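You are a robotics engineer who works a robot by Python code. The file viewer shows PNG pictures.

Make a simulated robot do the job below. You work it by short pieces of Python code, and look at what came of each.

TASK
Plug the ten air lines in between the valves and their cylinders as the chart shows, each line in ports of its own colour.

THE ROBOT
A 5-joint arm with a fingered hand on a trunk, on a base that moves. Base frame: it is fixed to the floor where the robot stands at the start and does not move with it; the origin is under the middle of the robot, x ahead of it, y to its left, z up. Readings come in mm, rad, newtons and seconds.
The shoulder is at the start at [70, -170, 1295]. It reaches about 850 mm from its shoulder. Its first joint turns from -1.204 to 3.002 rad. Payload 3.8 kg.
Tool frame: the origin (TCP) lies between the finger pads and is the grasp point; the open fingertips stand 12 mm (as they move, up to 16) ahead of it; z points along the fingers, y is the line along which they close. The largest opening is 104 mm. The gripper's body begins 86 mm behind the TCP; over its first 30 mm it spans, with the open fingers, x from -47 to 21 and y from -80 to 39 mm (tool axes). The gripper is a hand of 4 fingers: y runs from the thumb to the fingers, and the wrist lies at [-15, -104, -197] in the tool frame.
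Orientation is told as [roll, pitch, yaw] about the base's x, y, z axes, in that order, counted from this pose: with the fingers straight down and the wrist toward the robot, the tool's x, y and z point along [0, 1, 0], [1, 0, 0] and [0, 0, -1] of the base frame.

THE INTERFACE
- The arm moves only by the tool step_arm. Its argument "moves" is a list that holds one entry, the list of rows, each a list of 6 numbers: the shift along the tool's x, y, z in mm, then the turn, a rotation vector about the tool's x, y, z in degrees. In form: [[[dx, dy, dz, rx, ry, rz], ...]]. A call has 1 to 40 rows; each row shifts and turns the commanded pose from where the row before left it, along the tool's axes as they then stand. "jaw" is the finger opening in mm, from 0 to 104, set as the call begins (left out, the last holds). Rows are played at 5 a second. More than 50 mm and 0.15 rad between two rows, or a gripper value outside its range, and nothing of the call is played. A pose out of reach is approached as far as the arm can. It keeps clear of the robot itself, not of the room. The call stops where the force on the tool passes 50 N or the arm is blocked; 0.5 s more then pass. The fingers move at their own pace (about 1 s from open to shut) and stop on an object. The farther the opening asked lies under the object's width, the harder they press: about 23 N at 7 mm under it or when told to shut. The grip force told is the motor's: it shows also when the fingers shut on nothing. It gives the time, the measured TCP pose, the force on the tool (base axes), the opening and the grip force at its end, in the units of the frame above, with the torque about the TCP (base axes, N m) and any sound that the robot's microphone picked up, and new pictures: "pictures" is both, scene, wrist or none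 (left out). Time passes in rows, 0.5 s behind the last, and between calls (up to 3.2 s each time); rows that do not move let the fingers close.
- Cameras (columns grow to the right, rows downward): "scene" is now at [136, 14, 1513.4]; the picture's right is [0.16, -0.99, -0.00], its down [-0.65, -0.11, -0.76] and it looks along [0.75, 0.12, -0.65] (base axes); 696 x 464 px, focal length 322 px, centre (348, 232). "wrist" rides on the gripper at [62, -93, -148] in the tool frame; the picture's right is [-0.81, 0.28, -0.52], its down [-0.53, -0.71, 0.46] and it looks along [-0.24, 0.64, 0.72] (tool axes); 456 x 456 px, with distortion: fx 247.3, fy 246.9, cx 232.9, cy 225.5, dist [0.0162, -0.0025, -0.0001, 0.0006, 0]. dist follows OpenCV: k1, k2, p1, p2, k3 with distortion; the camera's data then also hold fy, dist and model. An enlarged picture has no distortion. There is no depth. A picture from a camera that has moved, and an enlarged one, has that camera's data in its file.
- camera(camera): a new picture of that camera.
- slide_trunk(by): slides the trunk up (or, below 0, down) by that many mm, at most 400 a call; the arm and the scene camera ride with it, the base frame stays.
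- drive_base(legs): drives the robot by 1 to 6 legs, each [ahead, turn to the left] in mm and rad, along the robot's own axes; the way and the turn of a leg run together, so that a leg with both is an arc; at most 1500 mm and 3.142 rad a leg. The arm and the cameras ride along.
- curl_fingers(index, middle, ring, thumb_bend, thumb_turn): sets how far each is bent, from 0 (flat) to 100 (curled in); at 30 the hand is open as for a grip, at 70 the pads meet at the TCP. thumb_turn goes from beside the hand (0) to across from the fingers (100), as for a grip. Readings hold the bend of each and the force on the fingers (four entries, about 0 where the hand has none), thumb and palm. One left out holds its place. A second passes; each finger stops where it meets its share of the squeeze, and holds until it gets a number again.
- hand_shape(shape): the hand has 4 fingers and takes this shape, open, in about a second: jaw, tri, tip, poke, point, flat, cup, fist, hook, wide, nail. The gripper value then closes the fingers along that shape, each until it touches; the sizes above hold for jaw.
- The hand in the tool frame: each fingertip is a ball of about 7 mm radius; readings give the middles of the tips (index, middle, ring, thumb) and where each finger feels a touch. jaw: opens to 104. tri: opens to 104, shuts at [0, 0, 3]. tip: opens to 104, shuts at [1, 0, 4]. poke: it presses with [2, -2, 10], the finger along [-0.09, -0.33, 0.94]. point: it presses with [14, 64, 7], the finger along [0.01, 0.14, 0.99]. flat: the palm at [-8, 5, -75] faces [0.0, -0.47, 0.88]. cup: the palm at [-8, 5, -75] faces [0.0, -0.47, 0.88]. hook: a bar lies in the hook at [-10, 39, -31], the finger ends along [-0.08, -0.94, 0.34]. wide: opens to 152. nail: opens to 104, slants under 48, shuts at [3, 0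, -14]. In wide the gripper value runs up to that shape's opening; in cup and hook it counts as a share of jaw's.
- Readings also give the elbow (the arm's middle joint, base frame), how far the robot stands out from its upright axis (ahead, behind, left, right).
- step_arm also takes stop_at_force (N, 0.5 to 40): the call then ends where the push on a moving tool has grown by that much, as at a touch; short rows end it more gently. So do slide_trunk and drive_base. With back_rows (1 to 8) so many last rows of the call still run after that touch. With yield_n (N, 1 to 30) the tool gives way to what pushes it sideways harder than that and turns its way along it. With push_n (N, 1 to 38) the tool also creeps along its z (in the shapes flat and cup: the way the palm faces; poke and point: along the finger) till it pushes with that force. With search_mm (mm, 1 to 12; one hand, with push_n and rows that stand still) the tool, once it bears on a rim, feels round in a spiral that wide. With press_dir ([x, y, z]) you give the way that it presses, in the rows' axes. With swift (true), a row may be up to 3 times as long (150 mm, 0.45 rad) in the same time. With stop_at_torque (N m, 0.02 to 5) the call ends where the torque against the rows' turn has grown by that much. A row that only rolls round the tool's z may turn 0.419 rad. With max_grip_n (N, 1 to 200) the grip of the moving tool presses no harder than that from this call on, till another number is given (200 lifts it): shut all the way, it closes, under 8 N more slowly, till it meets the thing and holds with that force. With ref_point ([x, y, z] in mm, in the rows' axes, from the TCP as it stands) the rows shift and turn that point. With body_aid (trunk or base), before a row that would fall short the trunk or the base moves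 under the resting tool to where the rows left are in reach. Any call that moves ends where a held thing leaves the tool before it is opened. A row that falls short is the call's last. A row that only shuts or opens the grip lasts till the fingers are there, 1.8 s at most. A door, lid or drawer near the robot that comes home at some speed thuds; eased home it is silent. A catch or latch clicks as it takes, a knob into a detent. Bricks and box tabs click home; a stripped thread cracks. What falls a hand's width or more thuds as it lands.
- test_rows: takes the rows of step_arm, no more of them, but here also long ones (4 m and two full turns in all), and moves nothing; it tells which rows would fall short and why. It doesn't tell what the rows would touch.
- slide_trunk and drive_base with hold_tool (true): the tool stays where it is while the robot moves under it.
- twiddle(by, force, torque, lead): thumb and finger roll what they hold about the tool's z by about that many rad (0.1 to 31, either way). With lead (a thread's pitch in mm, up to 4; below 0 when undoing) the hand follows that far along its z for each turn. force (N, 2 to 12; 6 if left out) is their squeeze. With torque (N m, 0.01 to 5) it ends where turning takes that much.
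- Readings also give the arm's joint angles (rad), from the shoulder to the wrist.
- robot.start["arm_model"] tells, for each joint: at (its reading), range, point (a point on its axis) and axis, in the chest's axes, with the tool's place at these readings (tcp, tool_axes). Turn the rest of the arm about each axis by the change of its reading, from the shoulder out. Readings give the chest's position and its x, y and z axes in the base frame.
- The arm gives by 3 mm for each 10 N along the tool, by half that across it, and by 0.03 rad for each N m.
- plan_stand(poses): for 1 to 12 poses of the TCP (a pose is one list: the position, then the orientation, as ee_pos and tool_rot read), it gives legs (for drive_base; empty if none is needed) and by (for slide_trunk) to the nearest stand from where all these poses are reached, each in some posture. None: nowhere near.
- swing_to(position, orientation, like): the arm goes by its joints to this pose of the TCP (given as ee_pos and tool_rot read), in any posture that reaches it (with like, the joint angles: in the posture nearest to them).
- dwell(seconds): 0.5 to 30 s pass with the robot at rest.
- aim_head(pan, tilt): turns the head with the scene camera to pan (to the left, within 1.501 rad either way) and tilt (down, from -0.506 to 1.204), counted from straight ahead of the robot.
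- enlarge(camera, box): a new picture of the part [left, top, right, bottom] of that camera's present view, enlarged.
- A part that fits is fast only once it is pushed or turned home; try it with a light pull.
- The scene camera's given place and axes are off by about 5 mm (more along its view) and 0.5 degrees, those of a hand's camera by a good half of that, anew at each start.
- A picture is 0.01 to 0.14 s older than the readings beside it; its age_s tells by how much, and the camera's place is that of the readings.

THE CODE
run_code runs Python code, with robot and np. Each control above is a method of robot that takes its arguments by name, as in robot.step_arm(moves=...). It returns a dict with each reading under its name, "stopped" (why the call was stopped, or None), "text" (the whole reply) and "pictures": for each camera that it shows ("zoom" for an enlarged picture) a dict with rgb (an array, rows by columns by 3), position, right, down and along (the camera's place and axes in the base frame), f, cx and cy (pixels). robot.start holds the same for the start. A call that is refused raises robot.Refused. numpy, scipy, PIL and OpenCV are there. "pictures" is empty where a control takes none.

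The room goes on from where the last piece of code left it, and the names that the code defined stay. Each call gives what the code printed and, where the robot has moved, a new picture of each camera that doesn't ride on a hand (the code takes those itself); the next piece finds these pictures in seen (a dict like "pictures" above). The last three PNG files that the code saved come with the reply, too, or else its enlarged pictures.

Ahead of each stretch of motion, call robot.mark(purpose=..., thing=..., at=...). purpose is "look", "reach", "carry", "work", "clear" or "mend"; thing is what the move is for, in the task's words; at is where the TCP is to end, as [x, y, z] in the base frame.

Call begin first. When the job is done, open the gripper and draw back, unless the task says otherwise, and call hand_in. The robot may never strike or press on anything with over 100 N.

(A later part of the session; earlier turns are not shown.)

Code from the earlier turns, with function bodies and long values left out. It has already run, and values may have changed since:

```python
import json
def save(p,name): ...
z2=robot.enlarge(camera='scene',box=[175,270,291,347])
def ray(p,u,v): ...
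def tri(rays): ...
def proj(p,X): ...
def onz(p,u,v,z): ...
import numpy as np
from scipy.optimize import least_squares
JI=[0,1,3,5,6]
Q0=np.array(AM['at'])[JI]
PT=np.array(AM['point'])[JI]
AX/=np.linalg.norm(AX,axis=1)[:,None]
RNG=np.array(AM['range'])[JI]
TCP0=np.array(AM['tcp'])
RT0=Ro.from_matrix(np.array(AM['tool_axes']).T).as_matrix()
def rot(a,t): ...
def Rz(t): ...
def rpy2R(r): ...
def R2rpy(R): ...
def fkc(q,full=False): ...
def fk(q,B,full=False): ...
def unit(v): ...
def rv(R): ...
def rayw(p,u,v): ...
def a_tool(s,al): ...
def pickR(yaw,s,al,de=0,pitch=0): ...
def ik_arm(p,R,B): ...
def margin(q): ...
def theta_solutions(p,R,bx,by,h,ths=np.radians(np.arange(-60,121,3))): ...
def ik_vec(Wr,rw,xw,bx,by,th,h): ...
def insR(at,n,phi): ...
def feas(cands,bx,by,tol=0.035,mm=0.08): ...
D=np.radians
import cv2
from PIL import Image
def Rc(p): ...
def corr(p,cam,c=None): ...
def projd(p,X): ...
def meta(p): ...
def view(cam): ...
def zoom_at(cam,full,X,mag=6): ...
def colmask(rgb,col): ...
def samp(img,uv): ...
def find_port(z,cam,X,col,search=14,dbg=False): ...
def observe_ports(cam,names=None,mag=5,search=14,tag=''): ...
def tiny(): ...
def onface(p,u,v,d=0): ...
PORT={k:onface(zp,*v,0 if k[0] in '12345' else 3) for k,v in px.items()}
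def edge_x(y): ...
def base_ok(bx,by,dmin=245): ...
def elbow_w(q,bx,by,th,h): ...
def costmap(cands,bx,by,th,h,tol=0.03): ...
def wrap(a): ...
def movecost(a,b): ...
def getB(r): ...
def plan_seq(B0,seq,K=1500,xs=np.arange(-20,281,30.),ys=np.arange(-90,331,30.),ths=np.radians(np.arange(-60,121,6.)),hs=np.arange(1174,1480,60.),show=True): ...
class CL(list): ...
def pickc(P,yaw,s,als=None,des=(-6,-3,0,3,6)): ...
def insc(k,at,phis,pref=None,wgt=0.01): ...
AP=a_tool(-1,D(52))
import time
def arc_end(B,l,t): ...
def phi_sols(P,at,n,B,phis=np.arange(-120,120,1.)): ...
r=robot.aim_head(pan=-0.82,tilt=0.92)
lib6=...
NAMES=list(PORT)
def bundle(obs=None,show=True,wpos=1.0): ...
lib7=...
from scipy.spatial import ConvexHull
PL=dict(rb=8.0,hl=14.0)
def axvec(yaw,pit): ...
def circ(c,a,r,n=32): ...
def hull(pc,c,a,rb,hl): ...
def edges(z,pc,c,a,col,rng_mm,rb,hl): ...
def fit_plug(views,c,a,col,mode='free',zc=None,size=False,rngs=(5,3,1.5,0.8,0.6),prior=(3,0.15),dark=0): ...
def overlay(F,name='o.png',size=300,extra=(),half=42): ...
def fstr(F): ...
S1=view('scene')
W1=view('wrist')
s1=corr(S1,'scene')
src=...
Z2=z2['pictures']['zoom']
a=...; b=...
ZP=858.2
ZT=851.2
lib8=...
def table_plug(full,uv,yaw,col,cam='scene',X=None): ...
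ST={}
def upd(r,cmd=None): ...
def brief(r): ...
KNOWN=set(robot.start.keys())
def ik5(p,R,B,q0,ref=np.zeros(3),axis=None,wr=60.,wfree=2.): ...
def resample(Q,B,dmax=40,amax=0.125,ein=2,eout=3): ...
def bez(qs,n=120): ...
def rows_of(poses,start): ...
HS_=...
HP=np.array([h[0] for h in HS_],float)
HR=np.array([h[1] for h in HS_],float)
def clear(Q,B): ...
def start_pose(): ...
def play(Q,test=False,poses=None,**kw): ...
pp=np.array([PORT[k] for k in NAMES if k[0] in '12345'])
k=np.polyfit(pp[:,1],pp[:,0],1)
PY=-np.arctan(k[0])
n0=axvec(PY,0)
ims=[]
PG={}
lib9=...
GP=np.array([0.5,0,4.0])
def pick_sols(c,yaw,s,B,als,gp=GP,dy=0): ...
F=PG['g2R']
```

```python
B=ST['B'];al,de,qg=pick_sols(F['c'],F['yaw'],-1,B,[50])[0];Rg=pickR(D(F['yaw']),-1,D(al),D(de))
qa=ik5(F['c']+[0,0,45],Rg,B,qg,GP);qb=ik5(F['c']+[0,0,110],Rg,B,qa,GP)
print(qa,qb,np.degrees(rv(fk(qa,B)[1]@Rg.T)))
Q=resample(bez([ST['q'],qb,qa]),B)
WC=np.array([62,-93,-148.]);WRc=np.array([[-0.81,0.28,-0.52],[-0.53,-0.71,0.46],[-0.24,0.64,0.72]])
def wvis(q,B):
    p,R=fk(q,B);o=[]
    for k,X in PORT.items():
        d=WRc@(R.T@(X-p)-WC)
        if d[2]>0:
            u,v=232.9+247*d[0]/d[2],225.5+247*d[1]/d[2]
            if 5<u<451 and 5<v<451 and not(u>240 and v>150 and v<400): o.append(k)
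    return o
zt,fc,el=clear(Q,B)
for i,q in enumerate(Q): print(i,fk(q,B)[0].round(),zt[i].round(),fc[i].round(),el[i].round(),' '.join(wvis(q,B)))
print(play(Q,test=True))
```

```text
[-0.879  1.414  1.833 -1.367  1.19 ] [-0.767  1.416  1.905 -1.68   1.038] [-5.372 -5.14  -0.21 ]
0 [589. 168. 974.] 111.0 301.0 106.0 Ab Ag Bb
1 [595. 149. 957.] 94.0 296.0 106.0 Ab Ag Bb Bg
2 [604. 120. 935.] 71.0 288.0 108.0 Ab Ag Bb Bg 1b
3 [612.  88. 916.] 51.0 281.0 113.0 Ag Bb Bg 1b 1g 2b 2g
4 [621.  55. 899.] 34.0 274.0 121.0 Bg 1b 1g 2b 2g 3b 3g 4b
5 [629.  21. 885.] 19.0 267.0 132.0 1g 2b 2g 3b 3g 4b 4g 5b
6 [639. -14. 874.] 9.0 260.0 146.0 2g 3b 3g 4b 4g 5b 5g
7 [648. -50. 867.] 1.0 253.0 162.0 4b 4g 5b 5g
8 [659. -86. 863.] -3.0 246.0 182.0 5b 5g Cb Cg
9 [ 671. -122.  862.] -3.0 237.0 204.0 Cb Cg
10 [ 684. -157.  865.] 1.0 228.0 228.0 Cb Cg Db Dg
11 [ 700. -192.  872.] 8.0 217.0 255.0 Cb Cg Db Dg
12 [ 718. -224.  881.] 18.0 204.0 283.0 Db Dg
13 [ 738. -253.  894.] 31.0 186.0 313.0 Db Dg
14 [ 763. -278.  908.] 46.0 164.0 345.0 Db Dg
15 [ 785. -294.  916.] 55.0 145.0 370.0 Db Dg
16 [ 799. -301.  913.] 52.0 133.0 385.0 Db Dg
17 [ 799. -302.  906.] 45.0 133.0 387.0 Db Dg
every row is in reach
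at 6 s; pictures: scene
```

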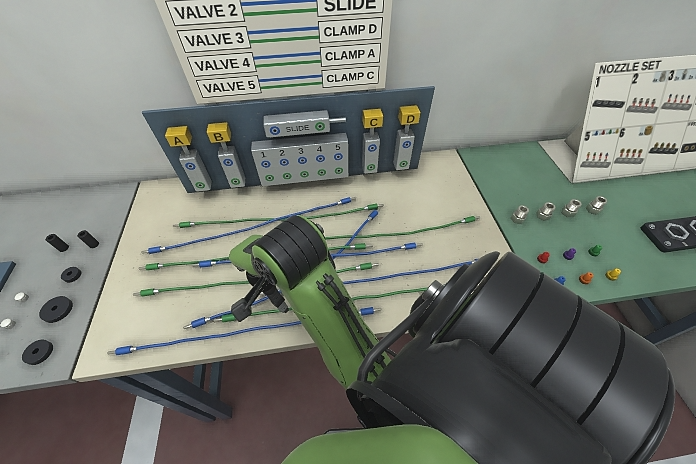

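```python
lib10='''
from scipy.interpolate import BSpline
def fkv(Q,B):
    n=len(Q);R=np.tile(np.eye(3),(n,1,1));t=np.zeros((n,3));pts=[]
    for i in range(5):
        pts.append(R@PT[i]+t);a=AX[i];K=np.array([[0,-a[2],a[1]],[a[2],0,-a[0]],[-a[1],a[0],0]]);d=(Q[:,i]-Q0[i])[:,None,None]
        Ri=np.eye(3)+np.sin(d)*K+(1-np.cos(d))*(K@K);t=t+np.einsum('nij,nj->ni',R,PT[i]-Ri@PT[i]);R=R@Ri
    Rb=Rz(B[2]);o=np.array([B[0],B[1],B[3]])
    return (R@TCP0+t)@Rb.T+o,Rb@R@RT0,np.stack(pts,1)@Rb.T+o
def plan_path(q0,q1,B,zmin=55,fmin=50,dep=None,app=None,ref=None,nc=5,init=None,wj=110.,zcap=None):
    ref=GP if ref is None else ref
    p0,R0=fk(q0,B);p1,R1=fk(q1,B);P0=p0+R0@ref;P1=p1+R1@ref
    head=[q0]+([ik5(P0+np.array(dep),R0,B,q0,ref)] if dep is not None else []);tail=([ik5(P1+np.array(app),R1,B,q1,ref)] if app is not None else [])+[q1]
    m=len(head)+len(tail)+nc;kn=np.r_[[0]*3,np.linspace(0,1,m-2),[1]*3];tt=np.linspace(0,1,41);M=BSpline(kn,np.eye(m),3)(tt)
    x0=np.linspace(head[-1],tail[0],nc+2)[1:-1] if init is None else bez([head[-1],init,tail[0]],nc+2)[1:-1]
    def cl(Q):
        p,R,pts=fkv(Q,B);X=p[:,None]+np.einsum('nij,kj->nki',R,HP)
        return p+R@ref,R,X[...,2]-HR-ZT,(PORT['3g']-X)@n0-HR,pts
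    _,_,ze,fe,_=cl(np.array([q0,q1]))
    def f(x):
        Q=M@np.r_[head,x.reshape(-1,5),tail];P,R,z,fc,pts=cl(Q)
        d0=np.linalg.norm(P-P0,axis=1)[:,None];d1=np.linalg.norm(P-P1,axis=1)[:,None]
        zl=np.minimum(zmin,np.minimum(ze[0]+0.6*d0,ze[1]+0.6*d1));fl=np.minimum(fmin,np.minimum(fe[0]+0.4*d0,fe[1]+0.4*d1))
        el=np.where(pts[:,2,0]>edge_x(pts[:,2,1])-90,np.clip(ZT+115-pts[:,2,2],0,None),0)
        lo=np.minimum(np.minimum(RNG[:,0]+0.08,q0),q1);hi=np.maximum(np.maximum(RNG[:,1]-0.08,q0),q1);lo[1]=min(-0.05,q0[1],q1[1]);lo[2]=min(0.45,q0[2],q1[2])
        return np.r_[np.diff(P,axis=0).ravel(),(np.diff(Q,axis=0)*wj).ravel(),np.diff(P,2,axis=0).ravel()*2,np.clip(zl-z,0,None).ravel()*2,np.clip(fl-fc,0,None).ravel()*2,el,
            (np.clip(lo-Q,0,None)+np.clip(Q-hi,0,None)).ravel()*1000,np.clip(P[:,2]-(zcap or 9999),0,None)]
    s=least_squares(f,x0.ravel(),max_nfev=60)
    return BSpline(kn,np.r_[head,s.x.reshape(-1,5),tail],3)(np.linspace(0,1,160))
def report(Q,B=None,vis=False):
    B=ST['B'] if B is None else B;zt,fc,el=clear(Q,B)
    for i,q in enumerate(Q): print(i,fk(q,B)[0].round(),q.round(2),zt[i].round(),fc[i].round(),el[i].round(),' '.join(wvis(q,B)) if vis else '')
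'''
exec(lib10)
qa=ik5(F['c']+[0,0,35],Rg,B,qg,GP)
t0=time.time();Qd=plan_path(ST['q'],qa,B,app=[0,0,30]);Q=resample(Qd,B);print(time.time()-t0)
report(Q,vis=True);print(play(Q,test=True))
```

```text
1.354794979095459
0 [592. 166. 979.] [ 0.05  0.03  2.5  -1.91  0.02] 116.0 300.0 107.0 Ab Ag Bb
1 [604. 145. 973.] [ 0.03  0.1   2.5  -1.91  0.07] 110.0 291.0 107.0 Ab Ag Bb
2 [621. 113. 965.] [-0.01  0.22  2.5  -1.89  0.15] 102.0 279.0 112.0 Ab Ag Bb Bg Sb
3 [637.  80. 958.] [-0.06  0.34  2.49 -1.87  0.23] 96.0 268.0 122.0 Ab Ag Bb Bg 1b 1g Sb
4 [652.  46. 952.] [-0.12  0.46  2.48 -1.84  0.31] 90.0 257.0 138.0 Ag Bb Bg 1b 1g 2b 2g Sb
5 [668.  12. 947.] [-0.18  0.58  2.46 -1.81  0.39] 85.0 246.0 159.0 Bg 1b 1g 2b 2g 3b 3g Sb Sg
6 [683. -21. 942.] [-0.24  0.69  2.42 -1.78  0.47] 80.0 234.0 183.0 1b 1g 2b 2g 3b 3g 4b 4g Sb Sg
7 [698. -55. 937.] [-0.3   0.8   2.38 -1.75  0.56] 74.0 222.0 210.0 2b 2g 3b 3g 4b 4g 5b 5g Sg
8 [713. -89. 932.] [-0.37  0.91  2.32 -1.72  0.64] 70.0 209.0 238.0 3g 4b 4g 5b 5g Sg
9 [ 727. -123.  929.] [-0.44  1.01  2.26 -1.69  0.73] 67.0 196.0 267.0 4g 5b 5g Cb Cg
10 [ 742. -158.  926.] [-0.53  1.11  2.2  -1.64  0.8 ] 64.0 183.0 299.0 5b 5g Cb Cg
11 [ 756. -192.  923.] [-0.62  1.21  2.13 -1.58  0.89] 61.0 171.0 330.0 Cb Cg
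12 [ 770. -227.  921.] [-0.71  1.3   2.05 -1.53  0.98] 59.0 160.0 356.0 Cb Cg Db Dg
13 [ 783. -262.  919.] [-0.8   1.38  1.97 -1.49  1.09] 59.0 148.0 377.0 Db Dg
14 [ 794. -287.  915.] [-0.86  1.42  1.89 -1.44  1.17] 54.0 138.0 388.0 Db Dg
15 [ 799. -301.  904.] [-0.88  1.41  1.83 -1.36  1.19] 43.0 134.0 387.0 Db Dg
16 [ 799. -302.  896.] [-0.87  1.4   1.81 -1.32  1.18] 35.0 133.0 383.0 Db Dg
every row is in reach
at 6 s; pictures: scene
```

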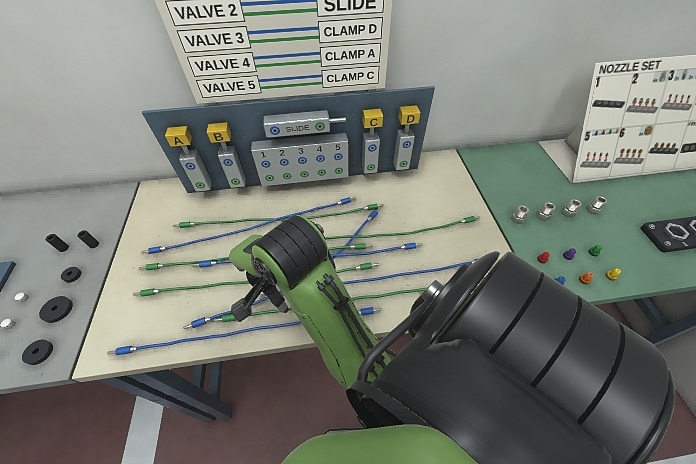

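```python
robot.mark(purpose='reach',thing='green air line, right plug',at=fk(qa,B)[0].round().tolist())
Qa=resample(Qd[:72],B,eout=1);Qb=resample(Qd[71:],B,ein=1)
r=play(Qa,jaw=32)
print(observe_ports('wrist',tag='w2',mag=3))
save(view('wrist'),'w_a.png')
```

```text
t 8.1 stop None p [694.3, -44.9, 936.5] F [0.8, -0.4, 0.7] T [-0.03, 0.01, 0.0] w 30.2 g 0.1 tips [ 0.2 22.2  4.4] [ -0.3 -24.    3.4] q [-0.283  0.768  2.389 -1.765  0.531] h 1295.0 joints allow a turn about the tool's z of: [0.0, 0.0]
   err [ 0.8  0.3 -1.8] [-2.  4. -2.] model [-1.9 -0.9  0.5]
['2b', '2g', '3b', '3g', '4b', '4g', '5b', '5g', 'Sg']
at 8 s; pictures: scene, w_a.png
```

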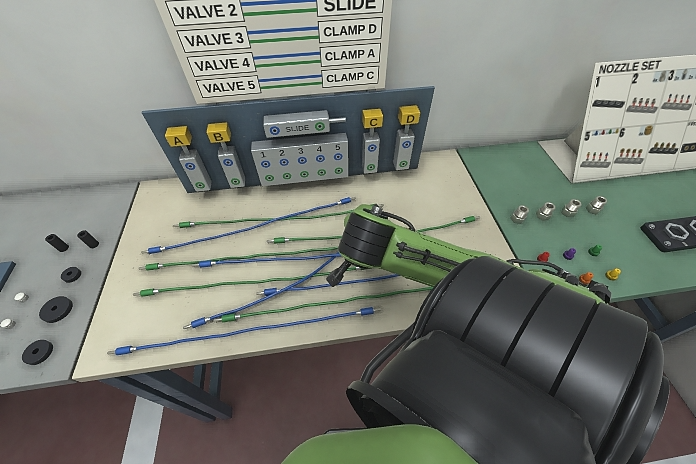

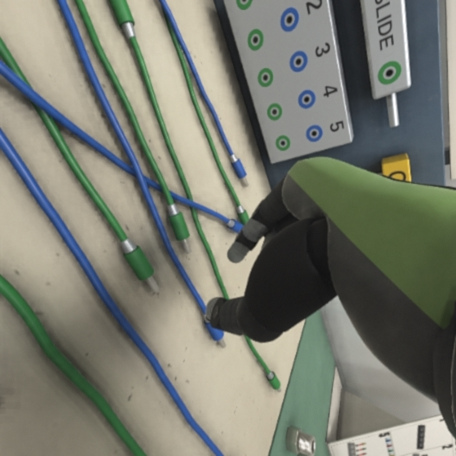

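```python
s,tags=bundle();print(PORT['Dg'],PORT['3g'])
r=play(Qb)
print(observe_ports('wrist',tag='w3',mag=3))
s,tags=bundle();print(PORT['Dg'],PORT['3g']);print(s.x[72:].reshape(-1,6)*[1,1,1,1e3,1e3,1e3])
W=view('wrist');save(W,'w_a.png')
zw=zoom_at('wrist',W,F['c'],2.5)
F2=fit_plug([F['views'][0],('wrist',zw)],F['c'],F['a'],'g',rngs=(6,4,3,2,1.2,0.6));print(fstr(F2));overlay(F2);
```

```text
rms mm 0.012 n 60
scene [0.4 1.1 6.4] [ 5.5 -7.5  4.2] sd [1.5 2.4 1.2] [2.4 1.6 1.7]
wrist [ 0.1 -1.3  7.5] [0.1 1.4 0.2] sd [1.8 1.6 1.3] [2.7 2.5 1.9]
port sd [2.6  1.48 1.35]
[ 968.236 -158.648  908.193] [951.232 110.416 908.596]
t 11.0 stop None p [799.1, -300.9, 895.8] F [0.3, -0.4, 0.8] T [0.01, 0.02, 0.01] w 31.8 g 0.0 tips [-0.6 23.   3.9] [ -0.3 -24.    3.4] q [-0.881  1.403  1.817 -1.323  1.194] h 1295.0 joints allow a turn about the tool's z of: [0.0, 0.0]
   err [-0.2  1.  -0. ] [-4. -3. -0.] model [-0.3 -1.7  1.2]
['Db', 'Dg']
rms mm 0.016 n 62
scene [0.5 2.1 8. ] [ 4.9 -7.6  4.7] sd [1.4 2.1 1. ] [2.3 1.7 1.7]
wrist [-1.3 -0.8  8.1] [-0.4  1.3  0.9] sd [1.6 1.6 1.1] [2.5 2.4 1.9]
port sd [2.3  1.51 1.23]
[ 966.832 -158.302  906.848] [949.796 110.276 907.473]
[[ 0.021 -0.013  0.042  0.073  0.13   0.022]
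 [-0.021  0.016 -0.035 -0.059 -0.15  -0.009]
 [ 0.03   0.01   0.047 -0.147  0.061  0.111]
 [ 0.03   0.025 -0.003 -0.056  0.084  0.069]
 [-0.116 -0.169 -0.097  0.549 -0.141 -0.322]
 [ 0.036  0.103  0.061 -0.189  0.005  0.105]]
c [ 799.1 -302.5  854.8] yaw -79.9 pit 2.0 rb 6.97 hl 12.50 n [83, 42] med [0.07, 0.23]
at 11 s; pictures: scene, w_a.png, o.png
```

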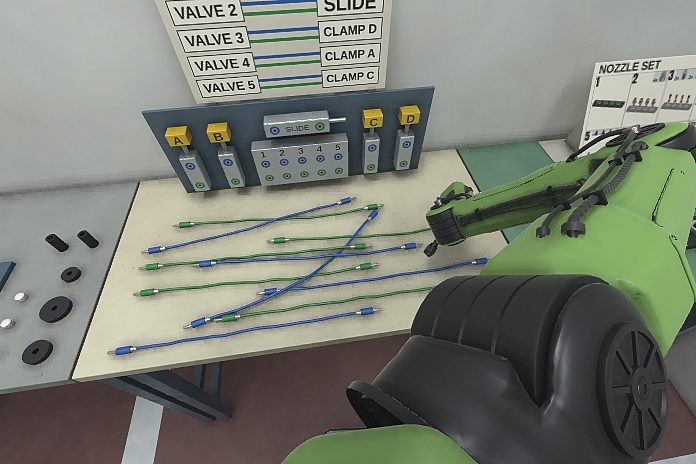

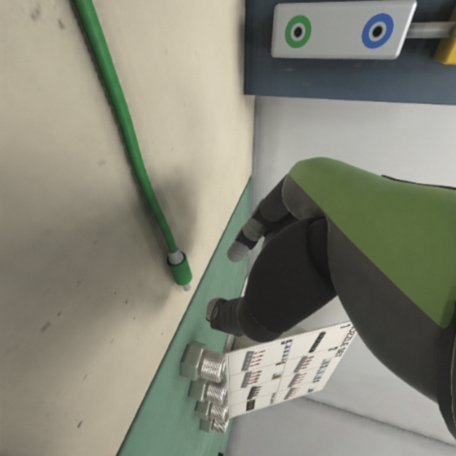

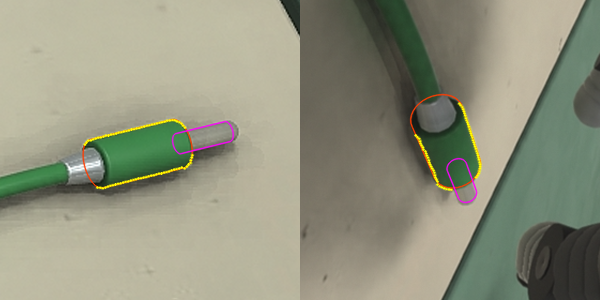

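```python
lib6=lib6.replace("c[0,:3]/5","c[0,:3]/[4,4,10]").replace("c[1,:3]/3","c[1,:3]/[2.5,2.5,8]").replace("(0.2*wpos)","(0.25*wpos)").replace("0.0005*wpos","0.0007*wpos");exec(lib6)
s,tags=bundle();print(PORT['Dg'],PORT['3g'])
z=robot.enlarge(camera='wrist',box=[170,215,290,335])['pictures']['zoom']
def draw_spheres(z,cam,Xs,rs,name,k=2):
    pc=corr(z,cam);im=cv2.resize(z['rgb'],None,fx=k,fy=k,interpolation=cv2.INTER_CUBIC)
    for X,rr in zip(Xs,rs):
        uv=(proj(pc,circ(X,unit(X-pc['position']),rr))+0.5)*k-0.5
        cv2.polylines(im,[np.round(uv*16).astype(np.int32)],True,(255,0,0),1,cv2.LINE_AA,4)
    Image.fromarray(im).save(name)
t=np.array(r['fingertips'])
draw_spheres(z,'wrist',[ST['p']+ST['R']@t[0],ST['p']+ST['R']@t[3]],[7,7],'o.png',1.5)
F2=fit_plug([F['views'][0],('wrist',zw)],F['c'],F['a'],'g',rngs=(6,4,3,2,1.2,0.6),prior=(10,0.15));print(fstr(F2))
```

```text
rms mm 0.013 n 62
scene [0.3 1.7 7.7] [ 4.8 -7.5  4.6] sd [1.5 2.2 1.1] [2.6 1.8 1.9]
wrist [-0.9 -0.7  8.4] [0.2 1.3 0.4] sd [1.6 1.6 1.2] [2.5 2.4 2. ]
port sd [2.41 1.53 1.25]
[ 967.309 -158.34   907.022] [950.407 110.377 907.494]
c [ 799.4 -302.5  855.2] yaw -80.0 pit 2.1 rb 6.97 hl 12.50 n [83, 42] med [0.07, 0.22]
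at 11 s; pictures: o.png
```

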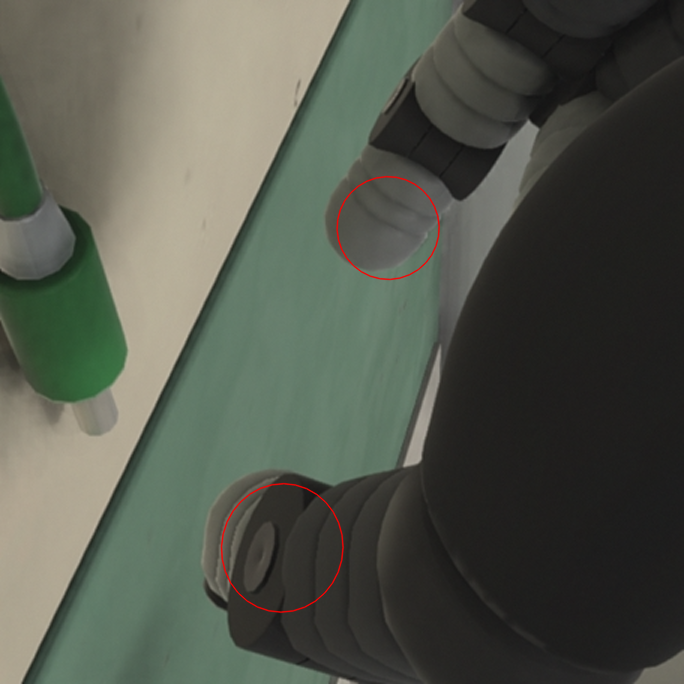

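```python
TIPOBS=[(meta(z),ST['p']+ST['R']@t[0],np.array([378,218])/1.5),(meta(z),ST['p']+ST['R']@t[3],np.array([265,532])/1.5)]
lib6=lib6.replace("return np.r_[res.ravel(),","""ex=[(proj(corr(p_,'wrist',c[1]),X_)-uv_)/p_['f']*175/0.9 for p_,X_,uv_ in TIPOBS]
        return np.r_[res.ravel(),np.ravel(ex),""");exec(lib6)
s,tags=bundle();print(PORT['Dg'],PORT['3g'])
F2=fit_plug([F['views'][0],('wrist',zw)],F['c'],F['a'],'g',rngs=(6,4,3,2,1.2,0.6),prior=(10,0.15));print(fstr(F2))
ZP=F2['c'][2];ZT=ZP-7
B=ST['B'];c=F2['c']-F2['a']*1.5
al,de,qg=pick_sols(c,-79.3,-1,B,[50])[0];Rg=pickR(D(-79.3),-1,D(al),D(de));print(al,de)
def line(P0,P1,R,B,q0,n,ref,**kw):
    Q=[];q=q0
    for t in (n if np.ndim(n) else np.linspace(0,1,n+1)[1:]):
        q=ik5(P0+(P1-P0)*t,R,B,q,ref,**kw);Q.append(q)
    return np.array(Q)
Pn=ST['p']+ST['R']@GP
Q1=np.r_[line(Pn,c+[0,0,8],Rg,B,ST['q'],3,GP),line(c+[0,0,8],c+[0,0,-2.5],Rg,B,qg,5,GP)]
robot.mark(purpose='reach',thing='green air line, right plug',at=fk(qg,B)[0].round().tolist())
r=play(Q1,stop_at_force=3)
print('pinch point',ST['p']+ST['R']@GP,'plug',c,r['finger forces'])
z=robot.enlarge(camera='wrist',box=[170,215,290,335])['pictures']['zoom']
```

```text
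rms mm 0.018 n 62
scene [0.9 1.3 7.1] [ 4.8 -7.1  5.1] sd [1.4 2.2 1. ] [2.4 1.7 1.8]
wrist [0.2 0.9 8.7] [ 2.5  1.7 -0.2] sd [0.8 0.9 1.2] [2.  2.1 1.5]
port sd [1.99 0.98 1.03]
[ 966.414 -159.221  908.282] [950.07  109.32  908.451]
c [ 798.  -302.6  857.3] yaw -79.5 pit 1.3 rb 6.97 hl 12.50 n [83, 47] med [0.08, 0.04]
50 -3.41
t 13.7 stop stopped in row 8: the force on the tool changed by as much as was asked; the commanded pose now lies on the row's line, as far along as the tool got p [797.1, -298.5, 862.1] F [0.7, -0.4, 0.6] T [-0.02, -0.06, 0.0] w 31.7 g 0.1 tips [-0.6 23.   3.9] [ -0.3 -24.    3.4] q [-0.707  1.215  1.73  -1.23   0.979] h 1295.0 touch: [[3.5, 25.4, 11.3], None, None, None] joints allow a turn about the tool's z of: [0.0, 0.0] stopped in row 8: the force on the tool changed by as much as was asked; the commanded pose now lies on the row's line, as far along as the tool got
   err [-0.3 -0.1  4.4] [ -2. -12.  -6.] model [-0.9 -0.2 -0.3]
pinch point [ 797.44  -301.227  859.151] plug [ 797.699 -301.161  857.226] [1.2, 0.0, 0.0, 0.0, 0.0, 0.1]
at 14 s; pictures: scene, 099_zoom.png
```

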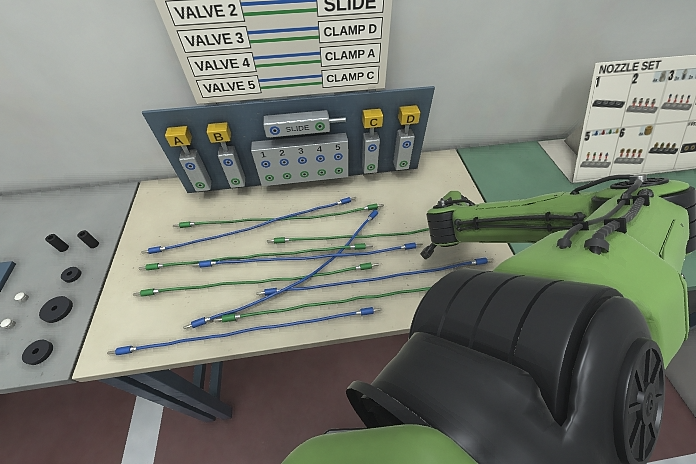

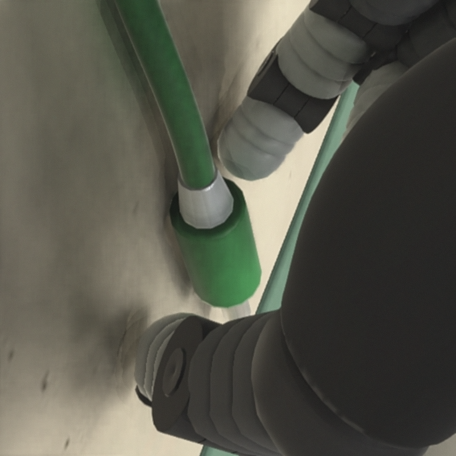

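```python
print('touch z',(ST['p']+ST['R']@np.array(r['touch'][0])))
robot.mark(purpose='reach',thing='green air line, right plug',at=list(ST['p']))
r=robot.step_arm(moves=[[[0]*6]],jaw=0);upd(r);print(brief(r),r['finger forces'])
z=robot.enlarge(camera='wrist',box=[170,215,290,335])['pictures']['zoom']
```

```text
touch z [ 822.695 -300.358  850.851]
t 15.4 stop None p [797.6, -298.6, 862.2] F [0.5, -0.9, 3.4] T [0.02, -0.03, 0.02] w 10.1 g 9.5 tips [0.9 8.9 3.3] [  0.2 -13.8   2.4] q [-0.712  1.22   1.73  -1.225  0.979] h 1295.0 mean force: [0.52, -0.09, 1.69] touch: [[2.3, 6.5, 6.8], None, None, [1.2, -8.8, 3.2]] joints allow a turn about the tool's z of: [0.0, 0.0] [13.8, 0.0, 0.0, 0.0, 9.3, 0.1]
at 15 s; pictures: scene, 102_zoom.png
```

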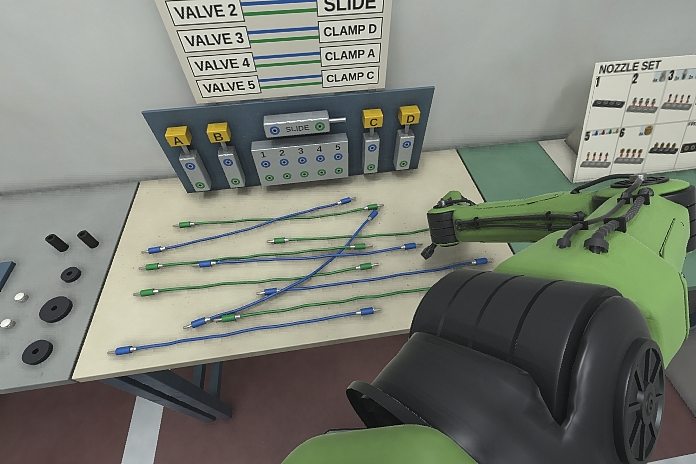

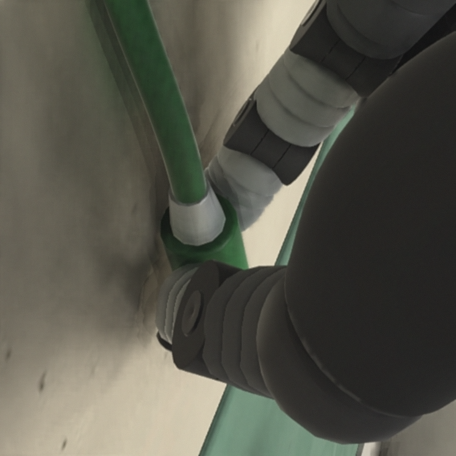

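```python
pp=np.array([PORT[k] for k in NAMES if k[0] in '12345']);k=np.polyfit(pp[:,1],pp[:,0],1);PY=-np.arctan(k[0]);n0=axvec(PY,0);print(np.degrees(PY))
at=ST['R'].T@F2['a'];ct=ST['R'].T@(F2['c']-ST['p']);print(at,ct)
for dth in (0,-6,-12):
    Bq=ST['B']+[0,0,D(dth),0]
    for off in (15,30,45):
        for ph,q in phi_sols(PORT['Dg']-off*n0,AP,n0,Bq): print(dth,off,ph,q.round(2),[x.round() for x in clear([q],Bq)])
```

```text
3.44256128488998
[-0.658 -0.003  0.753] [ 1.221 -0.11   6.271]
0 15 -80.0 [ 0.13  0.78  1.38 -1.21 -1.72] [array([12.]), array([4.]), array([208.])]
0 30 -80.0 [ 0.07  0.79  1.45 -1.24 -1.68] [array([13.]), array([19.]), array([209.])]
0 45 -80.0 [ 0.01  0.81  1.52 -1.27 -1.63] [array([14.]), array([33.]), array([211.])]
0 45 -45.0 [-1.09  1.92  1.56 -0.35  0.31] [array([30.]), array([35.]), array([472.])]
0 45 -14.0 [-0.67  1.44  1.37  0.17  0.1 ] [array([44.]), array([35.]), array([391.])]
0 45 11.0 [-0.43  1.2   1.08  0.65  0.16] [array([46.]), array([34.]), array([321.])]
-6 15 -74.0 [ 0.26  0.66  1.36 -1.19 -1.83] [array([15.]), array([4.]), array([193.])]
-6 30 -74.0 [ 0.2   0.67  1.43 -1.22 -1.8 ] [array([16.]), array([18.]), array([191.])]
-6 45 -75.0 [ 0.15  0.68  1.5  -1.25 -1.78] [array([14.]), array([34.]), array([188.])]
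-12 15 -69.0 [ 0.38  0.54  1.32 -1.17 -1.94] [array([17.]), array([4.]), array([184.])]
-12 30 -69.0 [ 0.32  0.55  1.4  -1.2  -1.91] [array([18.]), array([19.]), array([180.])]
-12 45 -69.0 [ 0.27  0.56  1.47 -1.23 -1.88] [array([18.]), array([34.]), array([176.])]
at 15 s; pictures: none, as the robot has not moved
```

```python
lib11='''
def segdist(A,Bp,C):
    d=Bp-A;t=np.clip((C-A)@d/(d@d),0,1);return np.linalg.norm(A+t[:,None]*d-C,axis=1)
def hand_pts(g=14):
    ch=[[((0,g,3),7.5),((3,g+13,-10),8.5),((8,40,-33),9.5),((10,30,-72),13)],[((-11,30,-72),13),((-11,32,-25),9),((-10,10,-22),8),((-10,-3,-44),7)],[((-31,28,-72),13),((-29,30,-27),9),((-27,8,-26),8),((-25,-7,-50),7)],
        [((0,-g,3),7.5),((0,-g-15,-12),10),((0,-40,-45),13),((0,-38,-90),21)],[((0,15,-80),22),((-5,-30,-115),28),((-15,-65,-145),38),((-15,-104,-197),55)],[((-28,15,-80),20),((-22,-30,-115),27)],[((20,-90,-175),10),((62,-93,-156),12),((62,-93,-156),22)]]
    P=[];Rr=[]
    for c in ch:
        for (a,ra),(b,rb) in zip(c[:-1],c[1:]):
            n=max(2,int(np.linalg.norm(np.subtract(a,b))/(0.7*ra))+1)
            for t in np.linspace(0,1,n): P.append(np.array(a)*(1-t)+np.array(b)*t);Rr.append(ra*(1-t)+rb*t)
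    return np.array(P),np.array(Rr)
HP2,HR2=hand_pts()
def svis(q,B,cam,ct,at):
    p,R,pts,_=fk(q,B,True);X=p+HP2@R.T;Rr=HR2
    for a,b,rr in ((pts[3],pts[2],45),(pts[2],pts[1],65)):
        X=np.r_[X,np.linspace(a,b,12)];Rr=np.r_[Rr,[rr]*12]
    return [float((segdist(cam,p+R@(ct+at*d),X)-Rr).min().round()) for d in (-20,10,27)]
def ins_q(k,ct,at,d,B,qseed,off=np.zeros(3),n=None):
    n=n0 if n is None else n
    p,R=fk(qseed,B);a=R@at;ax=np.cross(a,n);R=rot(unit(ax+1e-12),np.arcsin(min(1,np.linalg.norm(ax))))@R
    q=qseed
    for _ in range(3):
        q=ik5(PORT[k]+off-n*d,R,B,q,ct,axis=at,wfree=0.0);R=fk(q,B)[1];a=R@at;ax=np.cross(a,n);R=rot(unit(ax+1e-12),np.arcsin(min(1,np.linalg.norm(ax))))@R
    return q
'''
exec(lib11)
B=ST['B'];ct=np.array([1.2,-1.2,6.0]);at=unit([-0.645,0,0.765])
qi=ins_q('Dg',ct,at,45,B,phi_sols(PORT['Dg']-45*n0,AP,n0,B)[0][1]);print(qi)
Qd=plan_path(ST['q'],qi,B,zmin=35,dep=[0,0,25],app=-25*n0,ref=ct);Q=resample(Qd,B)
cam=corr(S1,'scene')['position'];zt,fc,el=clear(Q,B)
for i,q in enumerate(Q):
    p,R=fk(q,B);print(i,p.round(),q.round(2),(R@at).round(2),zt[i].round(),fc[i].round(),svis(q,B,cam,ct,at),wvis(q,B))
```

```text
[ 0.039  0.784  1.519 -1.316 -1.631]
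0 [ 798. -299.  875.] [-0.75  1.27  1.76 -1.26  1.02] [ 0.2  -0.98  0.04] 14.0 130.0 [-36.0, -36.0, -33.0] ['Db', 'Dg']
1 [ 803. -294.  887.] [-0.74  1.28  1.78 -1.29  0.93] [ 0.24 -0.97  0.09] 26.0 127.0 [-34.0, -32.0, -32.0] ['Db', 'Dg']
2 [ 810. -285.  894.] [-0.67  1.25  1.78 -1.3   0.74] [ 0.32 -0.94  0.15] 31.0 121.0 [-36.0, -27.0, -27.0] ['Db', 'Dg']
3 [ 818. -274.  898.] [-0.6   1.21  1.78 -1.3   0.54] [ 0.4  -0.9   0.19] 35.0 111.0 [-37.0, -24.0, -22.0] ['Db', 'Dg']
4 [ 826. -262.  905.] [-0.54  1.18  1.78 -1.31  0.35] [ 0.48 -0.85  0.23] 38.0 102.0 [-36.0, -20.0, -16.0] ['Cg', 'Dg']
5 [ 834. -251.  911.] [-0.48  1.15  1.78 -1.31  0.17] [ 0.56 -0.79  0.26] 40.0 94.0 [-34.0, -16.0, -10.0] ['Cg']
6 [ 842. -239.  916.] [-0.43  1.11  1.78 -1.31 -0.02] [ 0.64 -0.72  0.28] 41.0 87.0 [-31.0, -13.0, -4.0] ['Cg']
7 [ 850. -229.  920.] [-0.37  1.08  1.78 -1.31 -0.2 ] [ 0.71 -0.64  0.29] 41.0 80.0 [-28.0, -9.0, 1.0] ['Cg']
8 [ 856. -219.  923.] [-0.33  1.05  1.77 -1.31 -0.37] [ 0.77 -0.56  0.3 ] 39.0 76.0 [-24.0, -6.0, 5.0] []
9 [ 861. -211.  926.] [-0.29  1.01  1.76 -1.32 -0.54] [ 0.83 -0.47  0.29] 38.0 73.0 [-21.0, -2.0, 8.0] []
10 [ 869. -200.  930.] [-0.24  0.99  1.76 -1.33 -0.71] [ 0.88 -0.38  0.28] 40.0 68.0 [-17.0, -4.0, 8.0] []
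11 [ 882. -185.  941.] [-0.18  0.95  1.75 -1.34 -0.9 ] [ 0.92 -0.28  0.27] 47.0 58.0 [-13.0, -5.0, 7.0] []
12 [ 893. -172.  947.] [-0.12  0.92  1.73 -1.35 -1.08] [ 0.95 -0.19  0.24] 51.0 50.0 [-10.0, -7.0, 5.0] []
13 [ 897. -166.  941.] [-0.08  0.89  1.7  -1.35 -1.24] [ 0.98 -0.11  0.18] 44.0 50.0 [-8.0, -8.0, 3.0] []
14 [ 898. -163.  929.] [-0.06  0.85  1.66 -1.35 -1.39] [ 0.99 -0.03  0.11] 31.0 52.0 [-6.0, -10.0, 1.0] []
15 [ 901. -160.  918.] [-0.03  0.82  1.62 -1.35 -1.5 ] [1.   0.02 0.05] 21.0 52.0 [-5.0, -10.0, -1.0] ['Db']
16 [ 908. -158.  910.] [ 0.    0.8   1.57 -1.33 -1.59] [1.   0.05 0.01] 13.0 47.0 [-5.0, -9.0, -2.0] ['Db', 'Dg']
17 [ 917. -157.  908.] [ 0.04  0.78  1.52 -1.32 -1.63] [ 1.    0.06 -0.  ] 11.0 38.0 [-5.0, -8.0, -3.0] ['Cb', 'Db', 'Dg']
at 15 s; pictures: none, as the robot has not moved
```

```python
def inhand(col,ct,at,extra=[],box=[190,232,266,308],prior=(2,0.1),rngs=(3,2,1.2,0.6,0.4),dark=0,name='o.png',size=450,half=24):
    z=robot.enlarge(camera='wrist',box=box)['pictures']['zoom'];p,R=ST['p'],ST['R']
    F=fit_plug([('wrist',z)]+extra,p+R@ct,R@at,col,rngs=rngs,prior=prior,dark=dark)
    c=R.T@(F['c']-p);a=R.T@F['a'];overlay(F,name,size,half=half)
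    print('in hand c',c.round(2),'a',a.round(3),'tip',(c+27.5*a).round(1),'n',F['n'],F['rms'],'sd',F['sd'][:5].round(3));return c,a,F
c_,a_,Fh=inhand('g',ct,at)
```

```text
in hand c [ 1.57 -2.45  6.32] a [-0.64   0.017  0.768] tip [-16.   -2.   27.4] n [24] [0.04] sd [1.207 1.974 0.701 0.084 0.051]
at 15 s; pictures: o.png
```

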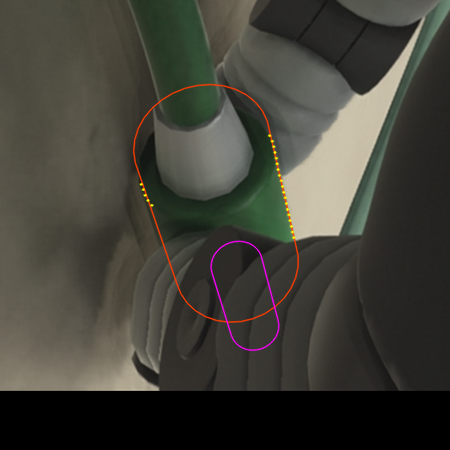

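```python
import os
print(sorted(os.listdir('.'))[-12:])
im=Image.open('099_zoom.png');print(im.info)
a=np.array(Image.open('099_zoom.png').convert('RGB'))[150:340,130:320];b=np.array(Image.open('102_zoom.png').convert('RGB'))[150:340,130:320]
g=lambda x:(255*(cv2.resize(x,None,fx=2.5,fy=2.5,interpolation=cv2.INTER_CUBIC)/255.)**0.6).astype(np.uint8)
Image.fromarray(np.hstack([g(a),g(b)])).save('o.png')
zz=zoom_at('scene',view('scene'),np.array([850,417,858.]))
F5=table_plug(view('scene'),None,93,'g',X=np.array([849.,419,857.5]));print(fstr(F5))
# rectified side view of one plug, 10 px per mm
pc=corr(F5['views'][0][1],'scene');a_=F5['a'];v_=unit(np.cross(a_,F5['c']-pc['position']))
U,V=np.meshgrid(np.arange(-35,35,0.1),np.arange(-12,12,0.1))
im=samp(F5['views'][0][1]['rgb'],proj(pc,F5['c']+U[...,None]*a_+V[...,None]*v_))
for x in range(0,700,50): im[:12,x]=[255,0,0]
Image.fromarray(im).save('o2.png')
```

```text
['.link', '.mark', '.new', '.shown', 'now.json', 'o.png', 'pics', 'printed.txt', 't.png', 'w.png', 'w0.png', 'w_a.png']
Traceback (most recent call last):
  File "code33", line 4, in <module>
    im=Image.open('099_zoom.png');print(im.info)
FileNotFoundError: [Errno 2] No such file or directory: '099_zoom.png'
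at 15 s; pictures: none, as the robot has not moved
```

```python
print(sorted(os.listdir('pics'))[-8:])
im=Image.open('pics/099_zoom.png');print(im.info)
a=np.array(Image.open('pics/099_zoom.png').convert('RGB'))[150:340,130:320];b=np.array(Image.open('pics/102_zoom.png').convert('RGB'))[150:340,130:320]
g=lambda x:(255*(cv2.resize(x,None,fx=2.5,fy=2.5,interpolation=cv2.INTER_CUBIC)/255.)**0.6).astype(np.uint8)
Image.fromarray(np.hstack([g(a),g(b)])).save('o.png')
F5=table_plug(view('scene'),None,-72,'b',X=np.array([893.,6,857.5]));print(fstr(F5))
pc=corr(F5['views'][0][1],'scene');a_=F5['a'];v_=unit(np.cross(a_,F5['c']-pc['position']));print(a_@unit(F5['c']-pc['position']))
U,V=np.meshgrid(np.arange(-35,35,0.1),np.arange(-12,12,0.1))
im=samp(F5['views'][0][1]['rgb'],proj(pc,F5['c']+U[...,None]*a_+V[...,None]*v_))
for x in range(0,700,50): im[:12,x]=[255,0,0]
Image.fromarray(im).save('o2.png')
```

```text
['100_scene.json', '100_scene.png', '102_zoom.json', '102_zoom.png', '103_scene.json', '103_scene.png', '104_zoom.json', '104_zoom.png']
{}
c [892.4   5.1 857.3] yaw -72.3 pit -0.0 rb 6.97 hl 12.50 n [84] med [0.13]
0.24954696227263828
at 15 s; pictures: o.png, o2.png
```

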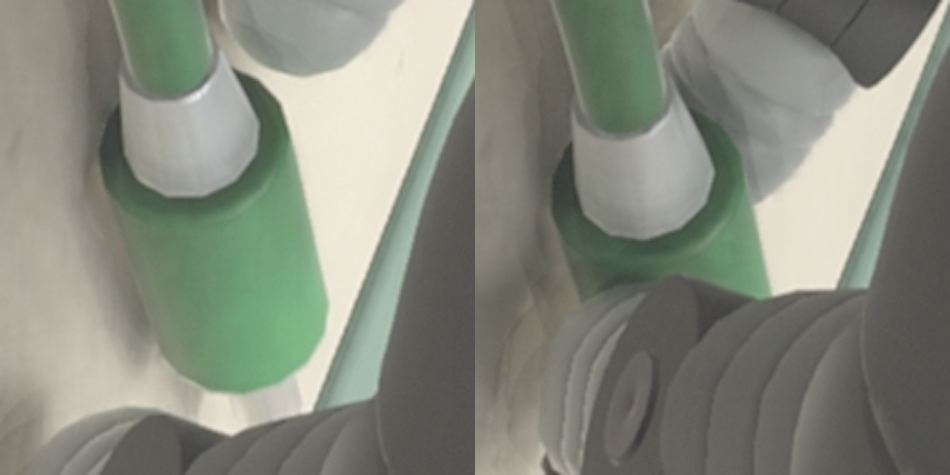

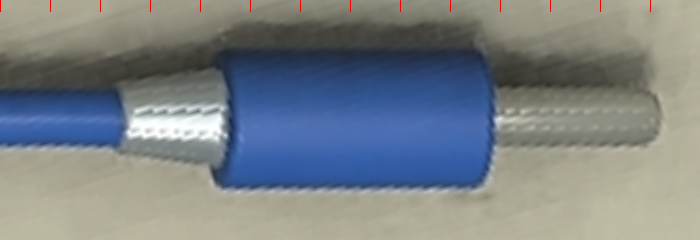

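```python
lib12='''
PARTS={'body':[(-13,6.3),(-12.2,6.95),(12.2,6.95),(13,6.3)],'fer':[(-13,4.85),(-23,3.4)],'hose':[(-23,2.95),(-30,2.95)],'pin':[(13,3.0),(29,3.0),(30.3,2.3),(31,1.0)]}
_T=np.linspace(0,2*np.pi,28,endpoint=False);_CS=np.stack([np.cos(_T),np.sin(_T)],1)
def phull(pc,c,a,part,uv_=None):
    u,v=uv_ if uv_ is not None else (unit(np.cross(a,[0.02,0.03,1])),None);u=unit(u-a*(u@a));v=np.cross(a,u);ring=_CS@np.array([u,v])
    uv=proj(pc,np.concatenate([c+a*o+r*ring for o,r in PARTS[part]]));h=ConvexHull(uv);return uv[h.vertices],h.equations
def sdist(eq,P): return (P@eq[:,:2].T+eq[:,2]).max(1) if len(P) else np.zeros(0)
def hsamples(V,n):
    V2=np.r_[V,V[:1]];seg=np.diff(V2,axis=0);l=np.linalg.norm(seg,axis=1)+1e-9;s=np.r_[0,np.cumsum(l)]
    t=np.linspace(0,s[-1],n,endpoint=False);i=np.searchsorted(s,t,side='right')-1
    P=V2[i]+seg[i]*((t-s[i])/l[i])[:,None];N=np.stack([seg[i,1],-seg[i,0]],1)/l[i][:,None]
    return P,(N if ((P-P.mean(0))*N).sum()>0 else -N)
def find_edges(z,P,N,col,R,thr=0.10):
    """colour on the inner side (against N), none on the outer"""
    if len(P)==0: return np.zeros((0,2))
    if '_m'+col not in z: z['_m'+col]=colmask(z['rgb'],col);z['_f']=z['rgb'].astype(np.float32)
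    ds=np.arange(-R-4,R+4.01,0.25);uv=P[:,None]+ds[None,:,None]*N[:,None];m=samp(z['_m'+col],uv);im=samp(z['_f'],uv);H,W=z['rgb'].shape[:2];out=[]
    w=(lambda x:(x[...,2]-x[...,0]) if col=='b' else x[...,1]-(x[...,0]+x[...,2])/2)
    for k in range(len(P)):
        if uv[k].min()<1 or uv[k,:,0].max()>W-2 or uv[k,:,1].max()>H-2: continue
        b=m[k]>thr;j=np.nonzero(b[:-1]&~b[1:])[0];j=j[(j>=14)&(j<len(ds)-15)]
        if len(j)==0: continue
        j=j[np.argmin(np.abs(ds[j]))]
        if not(b[j-12:j].all() and (~b[j+2:j+12]).all()): continue
        ci=im[k,j-12:j-7].mean(0);co=im[k,j+9:j+14].mean(0)
        if np.linalg.norm(co-ci)>60: d=co-ci;f=(im[k,j-8:j+12]-ci)@d/(d@d)
        else: f=(w(im[k,j-8:j+12])-w(ci))/(w(co)-w(ci)-1e-6)
        out.append(P[k]+N[k]*(ds[j-8]+0.25*(np.clip(1-f,0,1).sum()-0.5)))
    return np.array(out).reshape(-1,2)
def lum_edges(z,P,N,R,col,ming=5):
    if len(P)==0: return np.zeros((0,2))
    if '_s' not in z: z['_s']=cv2.GaussianBlur(z['rgb'].astype(np.float32),(0,0),0.8)
    ds=np.arange(-R,R+.01,0.25);uv=P[:,None]+ds[None,:,None]*N[:,None];im=samp(z['_s'],uv);g=np.linalg.norm(im[:,4:]-im[:,:-4],axis=2)
    g2=g*np.exp(-0.5*(ds[2:-2]/R*1.2)**2);j=g2.argmax(1);H,W=z['rgb'].shape[:2]
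    ok=(g[np.arange(len(P)),j]>ming)&(j>0)&(j<g.shape[1]-1)&(P.min(1)>R)&(P[:,0]<W-R)&(P[:,1]<H-R)
    return (P+N*ds[2:-2][j][:,None])[ok]
def all_edges(z,pc,c,a,col,rg,lum):
    sc=pc['f']/((c-pc['position'])@pc['along']);Hh={k:phull(pc,c,a,k) for k in PARTS};R=rg*sc;mg=min(0.5*rg,0.5)*sc;E={}
    back=a@unit(c-pc['position'])
    P,N=hsamples(Hh['body'][0],110);k=np.ones(len(P),bool)
    if back>-0.1: k&=(sdist(Hh['fer'][1],P)>mg)&(sdist(Hh['hose'][1],P)>mg)
    if back<0.1: k&=sdist(Hh['pin'][1],P)>mg
    E['body']=find_edges(z,P[k],N[k],col,R)
    P,N=hsamples(Hh['fer'][0],60)
    k=(sdist(Hh['body'][1],P)<-0.4*sc)&(sdist(Hh['hose'][1],P)>mg)&(back>0.1);E['fer']=find_edges(z,P[k],-N[k],col,R)
    if lum:
        k=(sdist(Hh['body'][1],P)>0.7*sc)&(sdist(Hh['hose'][1],P)>0.7*sc);E['fer']=np.r_[E['fer'],lum_edges(z,P[k],N[k],R+1,col,8)]
    P,N=hsamples(Hh['hose'][0],44);d=unit(proj(pc,c)-proj(pc,c-a*23));k=(N@d>0.5)&(back>0.15);E['hose']=find_edges(z,P[k],N[k],col,R)
    P,N=hsamples(Hh['pin'][0],60);k=(sdist(Hh['body'][1],P)<-0.4*sc)&(back<-0.1);E['pin']=find_edges(z,P[k],-N[k],col,R)
    if lum:
        k=sdist(Hh['body'][1],P)>0.7*sc;E['pin']=np.r_[E['pin'],lum_edges(z,P[k],N[k],R+1,col,8)]
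    return E
def fit_plug(views,c,a,col,mode='free',zc=None,rngs=(5,3,1.5,0.8,0.5),prior=(3,0.15),lum=True,occl=None,**kw):
    c0=np.array(c,float);a0=unit(a);u=unit(np.cross([0.001,0,1],a0));v=np.cross(a0,u);x=np.zeros(5);pcs=[corr(z,cam) for cam,z in views]
    un=lambda x:(c0+x[:3],unit(a0+u*x[3]+v*x[4]))
    for rg in rngs:
        cc,aa=un(x);E=[all_edges(z,pc,cc,aa,col,rg,lum and rg<0.9) for (cam,z),pc in zip(views,pcs)]
        if occl is not None:
            for Ei,pc in zip(E,pcs):
                for k in Ei:
                    if len(Ei[k]): Ei[k]=Ei[k][occl(pc,Ei[k],cc)]
        def f(x,raw=False):
            cc,aa=un(x);rs=[]
            for Ei,pc in zip(E,pcs):
                sc=pc['f']/((cc-pc['position'])@pc['along'])
                rs.append(np.concatenate([np.zeros(0)]+[sdist(phull(pc,cc,aa,k,(u,v))[1],e)/sc for k,e in Ei.items() if len(e)]))
            if raw: return rs
            d=np.concatenate(rs);s=rg*0.25;d=np.sign(d)*np.sqrt(np.log1p((d/s)**2))*s/0.25
            pr=[x[:3]/prior[0],x[3:5]/prior[1]]
            if mode=='table': pr.append([(cc[2]-zc)*30,aa[2]*kw.get('wp',300)])
            return np.concatenate([d]+pr)
        def jac(x):
            f0=f(x);h=np.array([.02,.02,.02,.001,.001]);return np.stack([(f(x+h[i]*np.eye(5)[i])-f0)/h[i] for i in range(5)],1)
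        s=least_squares(f,x,jac=jac,x_scale=[1,1,1,.05,.05],max_nfev=20);x=s.x
    cc,aa=un(x);rs=f(x,True);C=np.linalg.inv(s.jac.T@s.jac);J=np.c_[np.eye(3),31*u,31*v]
    return dict(c=cc,a=aa,E=E,n=[int((np.abs(r)<0.3).sum()) for r in rs],rms=[float(np.round(np.median(np.abs(r)),2)) if len(r) else None for r in rs],views=views,sd=np.sqrt(np.diag(C)),Ctip=J@C@J.T,yaw=np.degrees(np.arctan2(aa[1],aa[0])),pit=np.degrees(np.arcsin(aa[2])))
def overlay(F,name='o.png',size=300,extra=(),half=42,gam=0.75):
    ims=[]
    for (cam,z),Ei in zip(F['views'],F['E']):
        pc=corr(z,cam);c,a=F['c'],F['a'];sc=pc['f']/((c-pc['position'])@pc['along']);uv=proj(pc,c+a*3);k=size/(2*half*sc)
        M=np.array([[k,0,size/2-k*uv[0]],[0,k,size/2-k*uv[1]]]);im=cv2.warpAffine(z['rgb'],M,(size,size),flags=cv2.INTER_CUBIC);im=(255*(im/255.)**gam).astype(np.uint8)
        T=lambda p:np.round((p@M[:,:2].T+M[:,2])*16).astype(np.int32)
        for part in ('body','fer','pin'): cv2.polylines(im,[T(phull(pc,c,a,part)[0])],True,(255,40,40),1,cv2.LINE_AA,4)
        for e in Ei.values():
            for q in T(e): cv2.circle(im,tuple(int(t) for t in q),12,(255,255,0),-1,cv2.LINE_AA,4)
        for X in extra: cv2.circle(im,tuple(int(t) for t in T(proj(pc,X))),32,(0,255,255),1,cv2.LINE_AA,4)
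        ims.append(im)
    im=np.hstack(ims)
    if name: Image.fromarray(im).save(name)
    return im
def fstr(F): return f"c {F['c'].round(1)} yaw {F['yaw']:.1f} pit {F['pit']:.1f} n {F['n']} med {F['rms']}"
def inhand(col,ct,at,extra=[],box=[186,232,262,308],prior=(2,0.1),rngs=(3,2,1.2,0.8,0.5,0.4),name='o.png',size=400,half=26,z=None,**kw):
    z=z or robot.enlarge(camera='wrist',box=box)['pictures']['zoom'];p,R=ST['p'],ST['R']
    F=fit_plug([('wrist',z)]+extra,p+R@ct,R@at,col,rngs=rngs,prior=prior,**kw)
    c=R.T@(F['c']-p);a=R.T@F['a'];overlay(F,name,size,half=half)
    Pn=np.eye(3)-np.outer(F['a'],F['a'])
    print('in hand c',c.round(2),'a',a.round(3),'tip',(c+31*a).round(1),'n',F['n'],F['rms'],'tip lateral sd',np.sqrt(np.linalg.eigvalsh(Pn@F['Ctip']@Pn)[1:]).round(2));return c,a,F
def loadpic(n):
    j=json.load(open(f'pics/{n}.json'));d={k:(np.array(v) if isinstance(v,list) else v) for k,v in j.items()};d['rgb']=np.array(Image.open(f'pics/{n}.png').convert('RGB'));return d
'''
exec(lib12)
print(open('pics/099_zoom.json').read())
z99=loadpic('099_zoom')
F3=fit_plug([('wrist',z99)],F2['c'],F2['a'],'g',rngs=(3,2,1.2,0.8,0.5));print(fstr(F3));overlay(F3,'o1.png',400,half=26)
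F4=fit_plug([('wrist',z99),F['views'][0],('wrist',zw)],F2['c'],F2['a'],'g',rngs=(3,2,1.2,0.8,0.5));print(fstr(F4));overlay(F4,'o2.png',300,half=32)
c_,a_,Fh=inhand('g',ct,at)
```

```text
{"position": [680.5, -160.8, 914.4], "right": [0.3413, -0.0634, 0.9378], "down": [-0.5721, -0.8057, 0.1537], "along": [0.7458, -0.589, -0.3113], "f": 940.7, "cx": 239.1, "cy": 39.7, "age_s": 0.027}
c [ 798.6 -304.8  857.9] yaw -78.9 pit 0.6 n [98] med [0.09]
c [ 797.2 -302.1  858.2] yaw -78.4 pit -0.0 n [55, 155, 77] med [0.13, 0.09, 0.28]
in hand c [ 0.25 -4.    6.6 ] a [-0.642  0.006  0.767] tip [-19.6  -3.8  30.4] n [73] [0.04] tip lateral sd [0.17 0.68]
at 15 s; pictures: o1.png, o2.png, o.png
```

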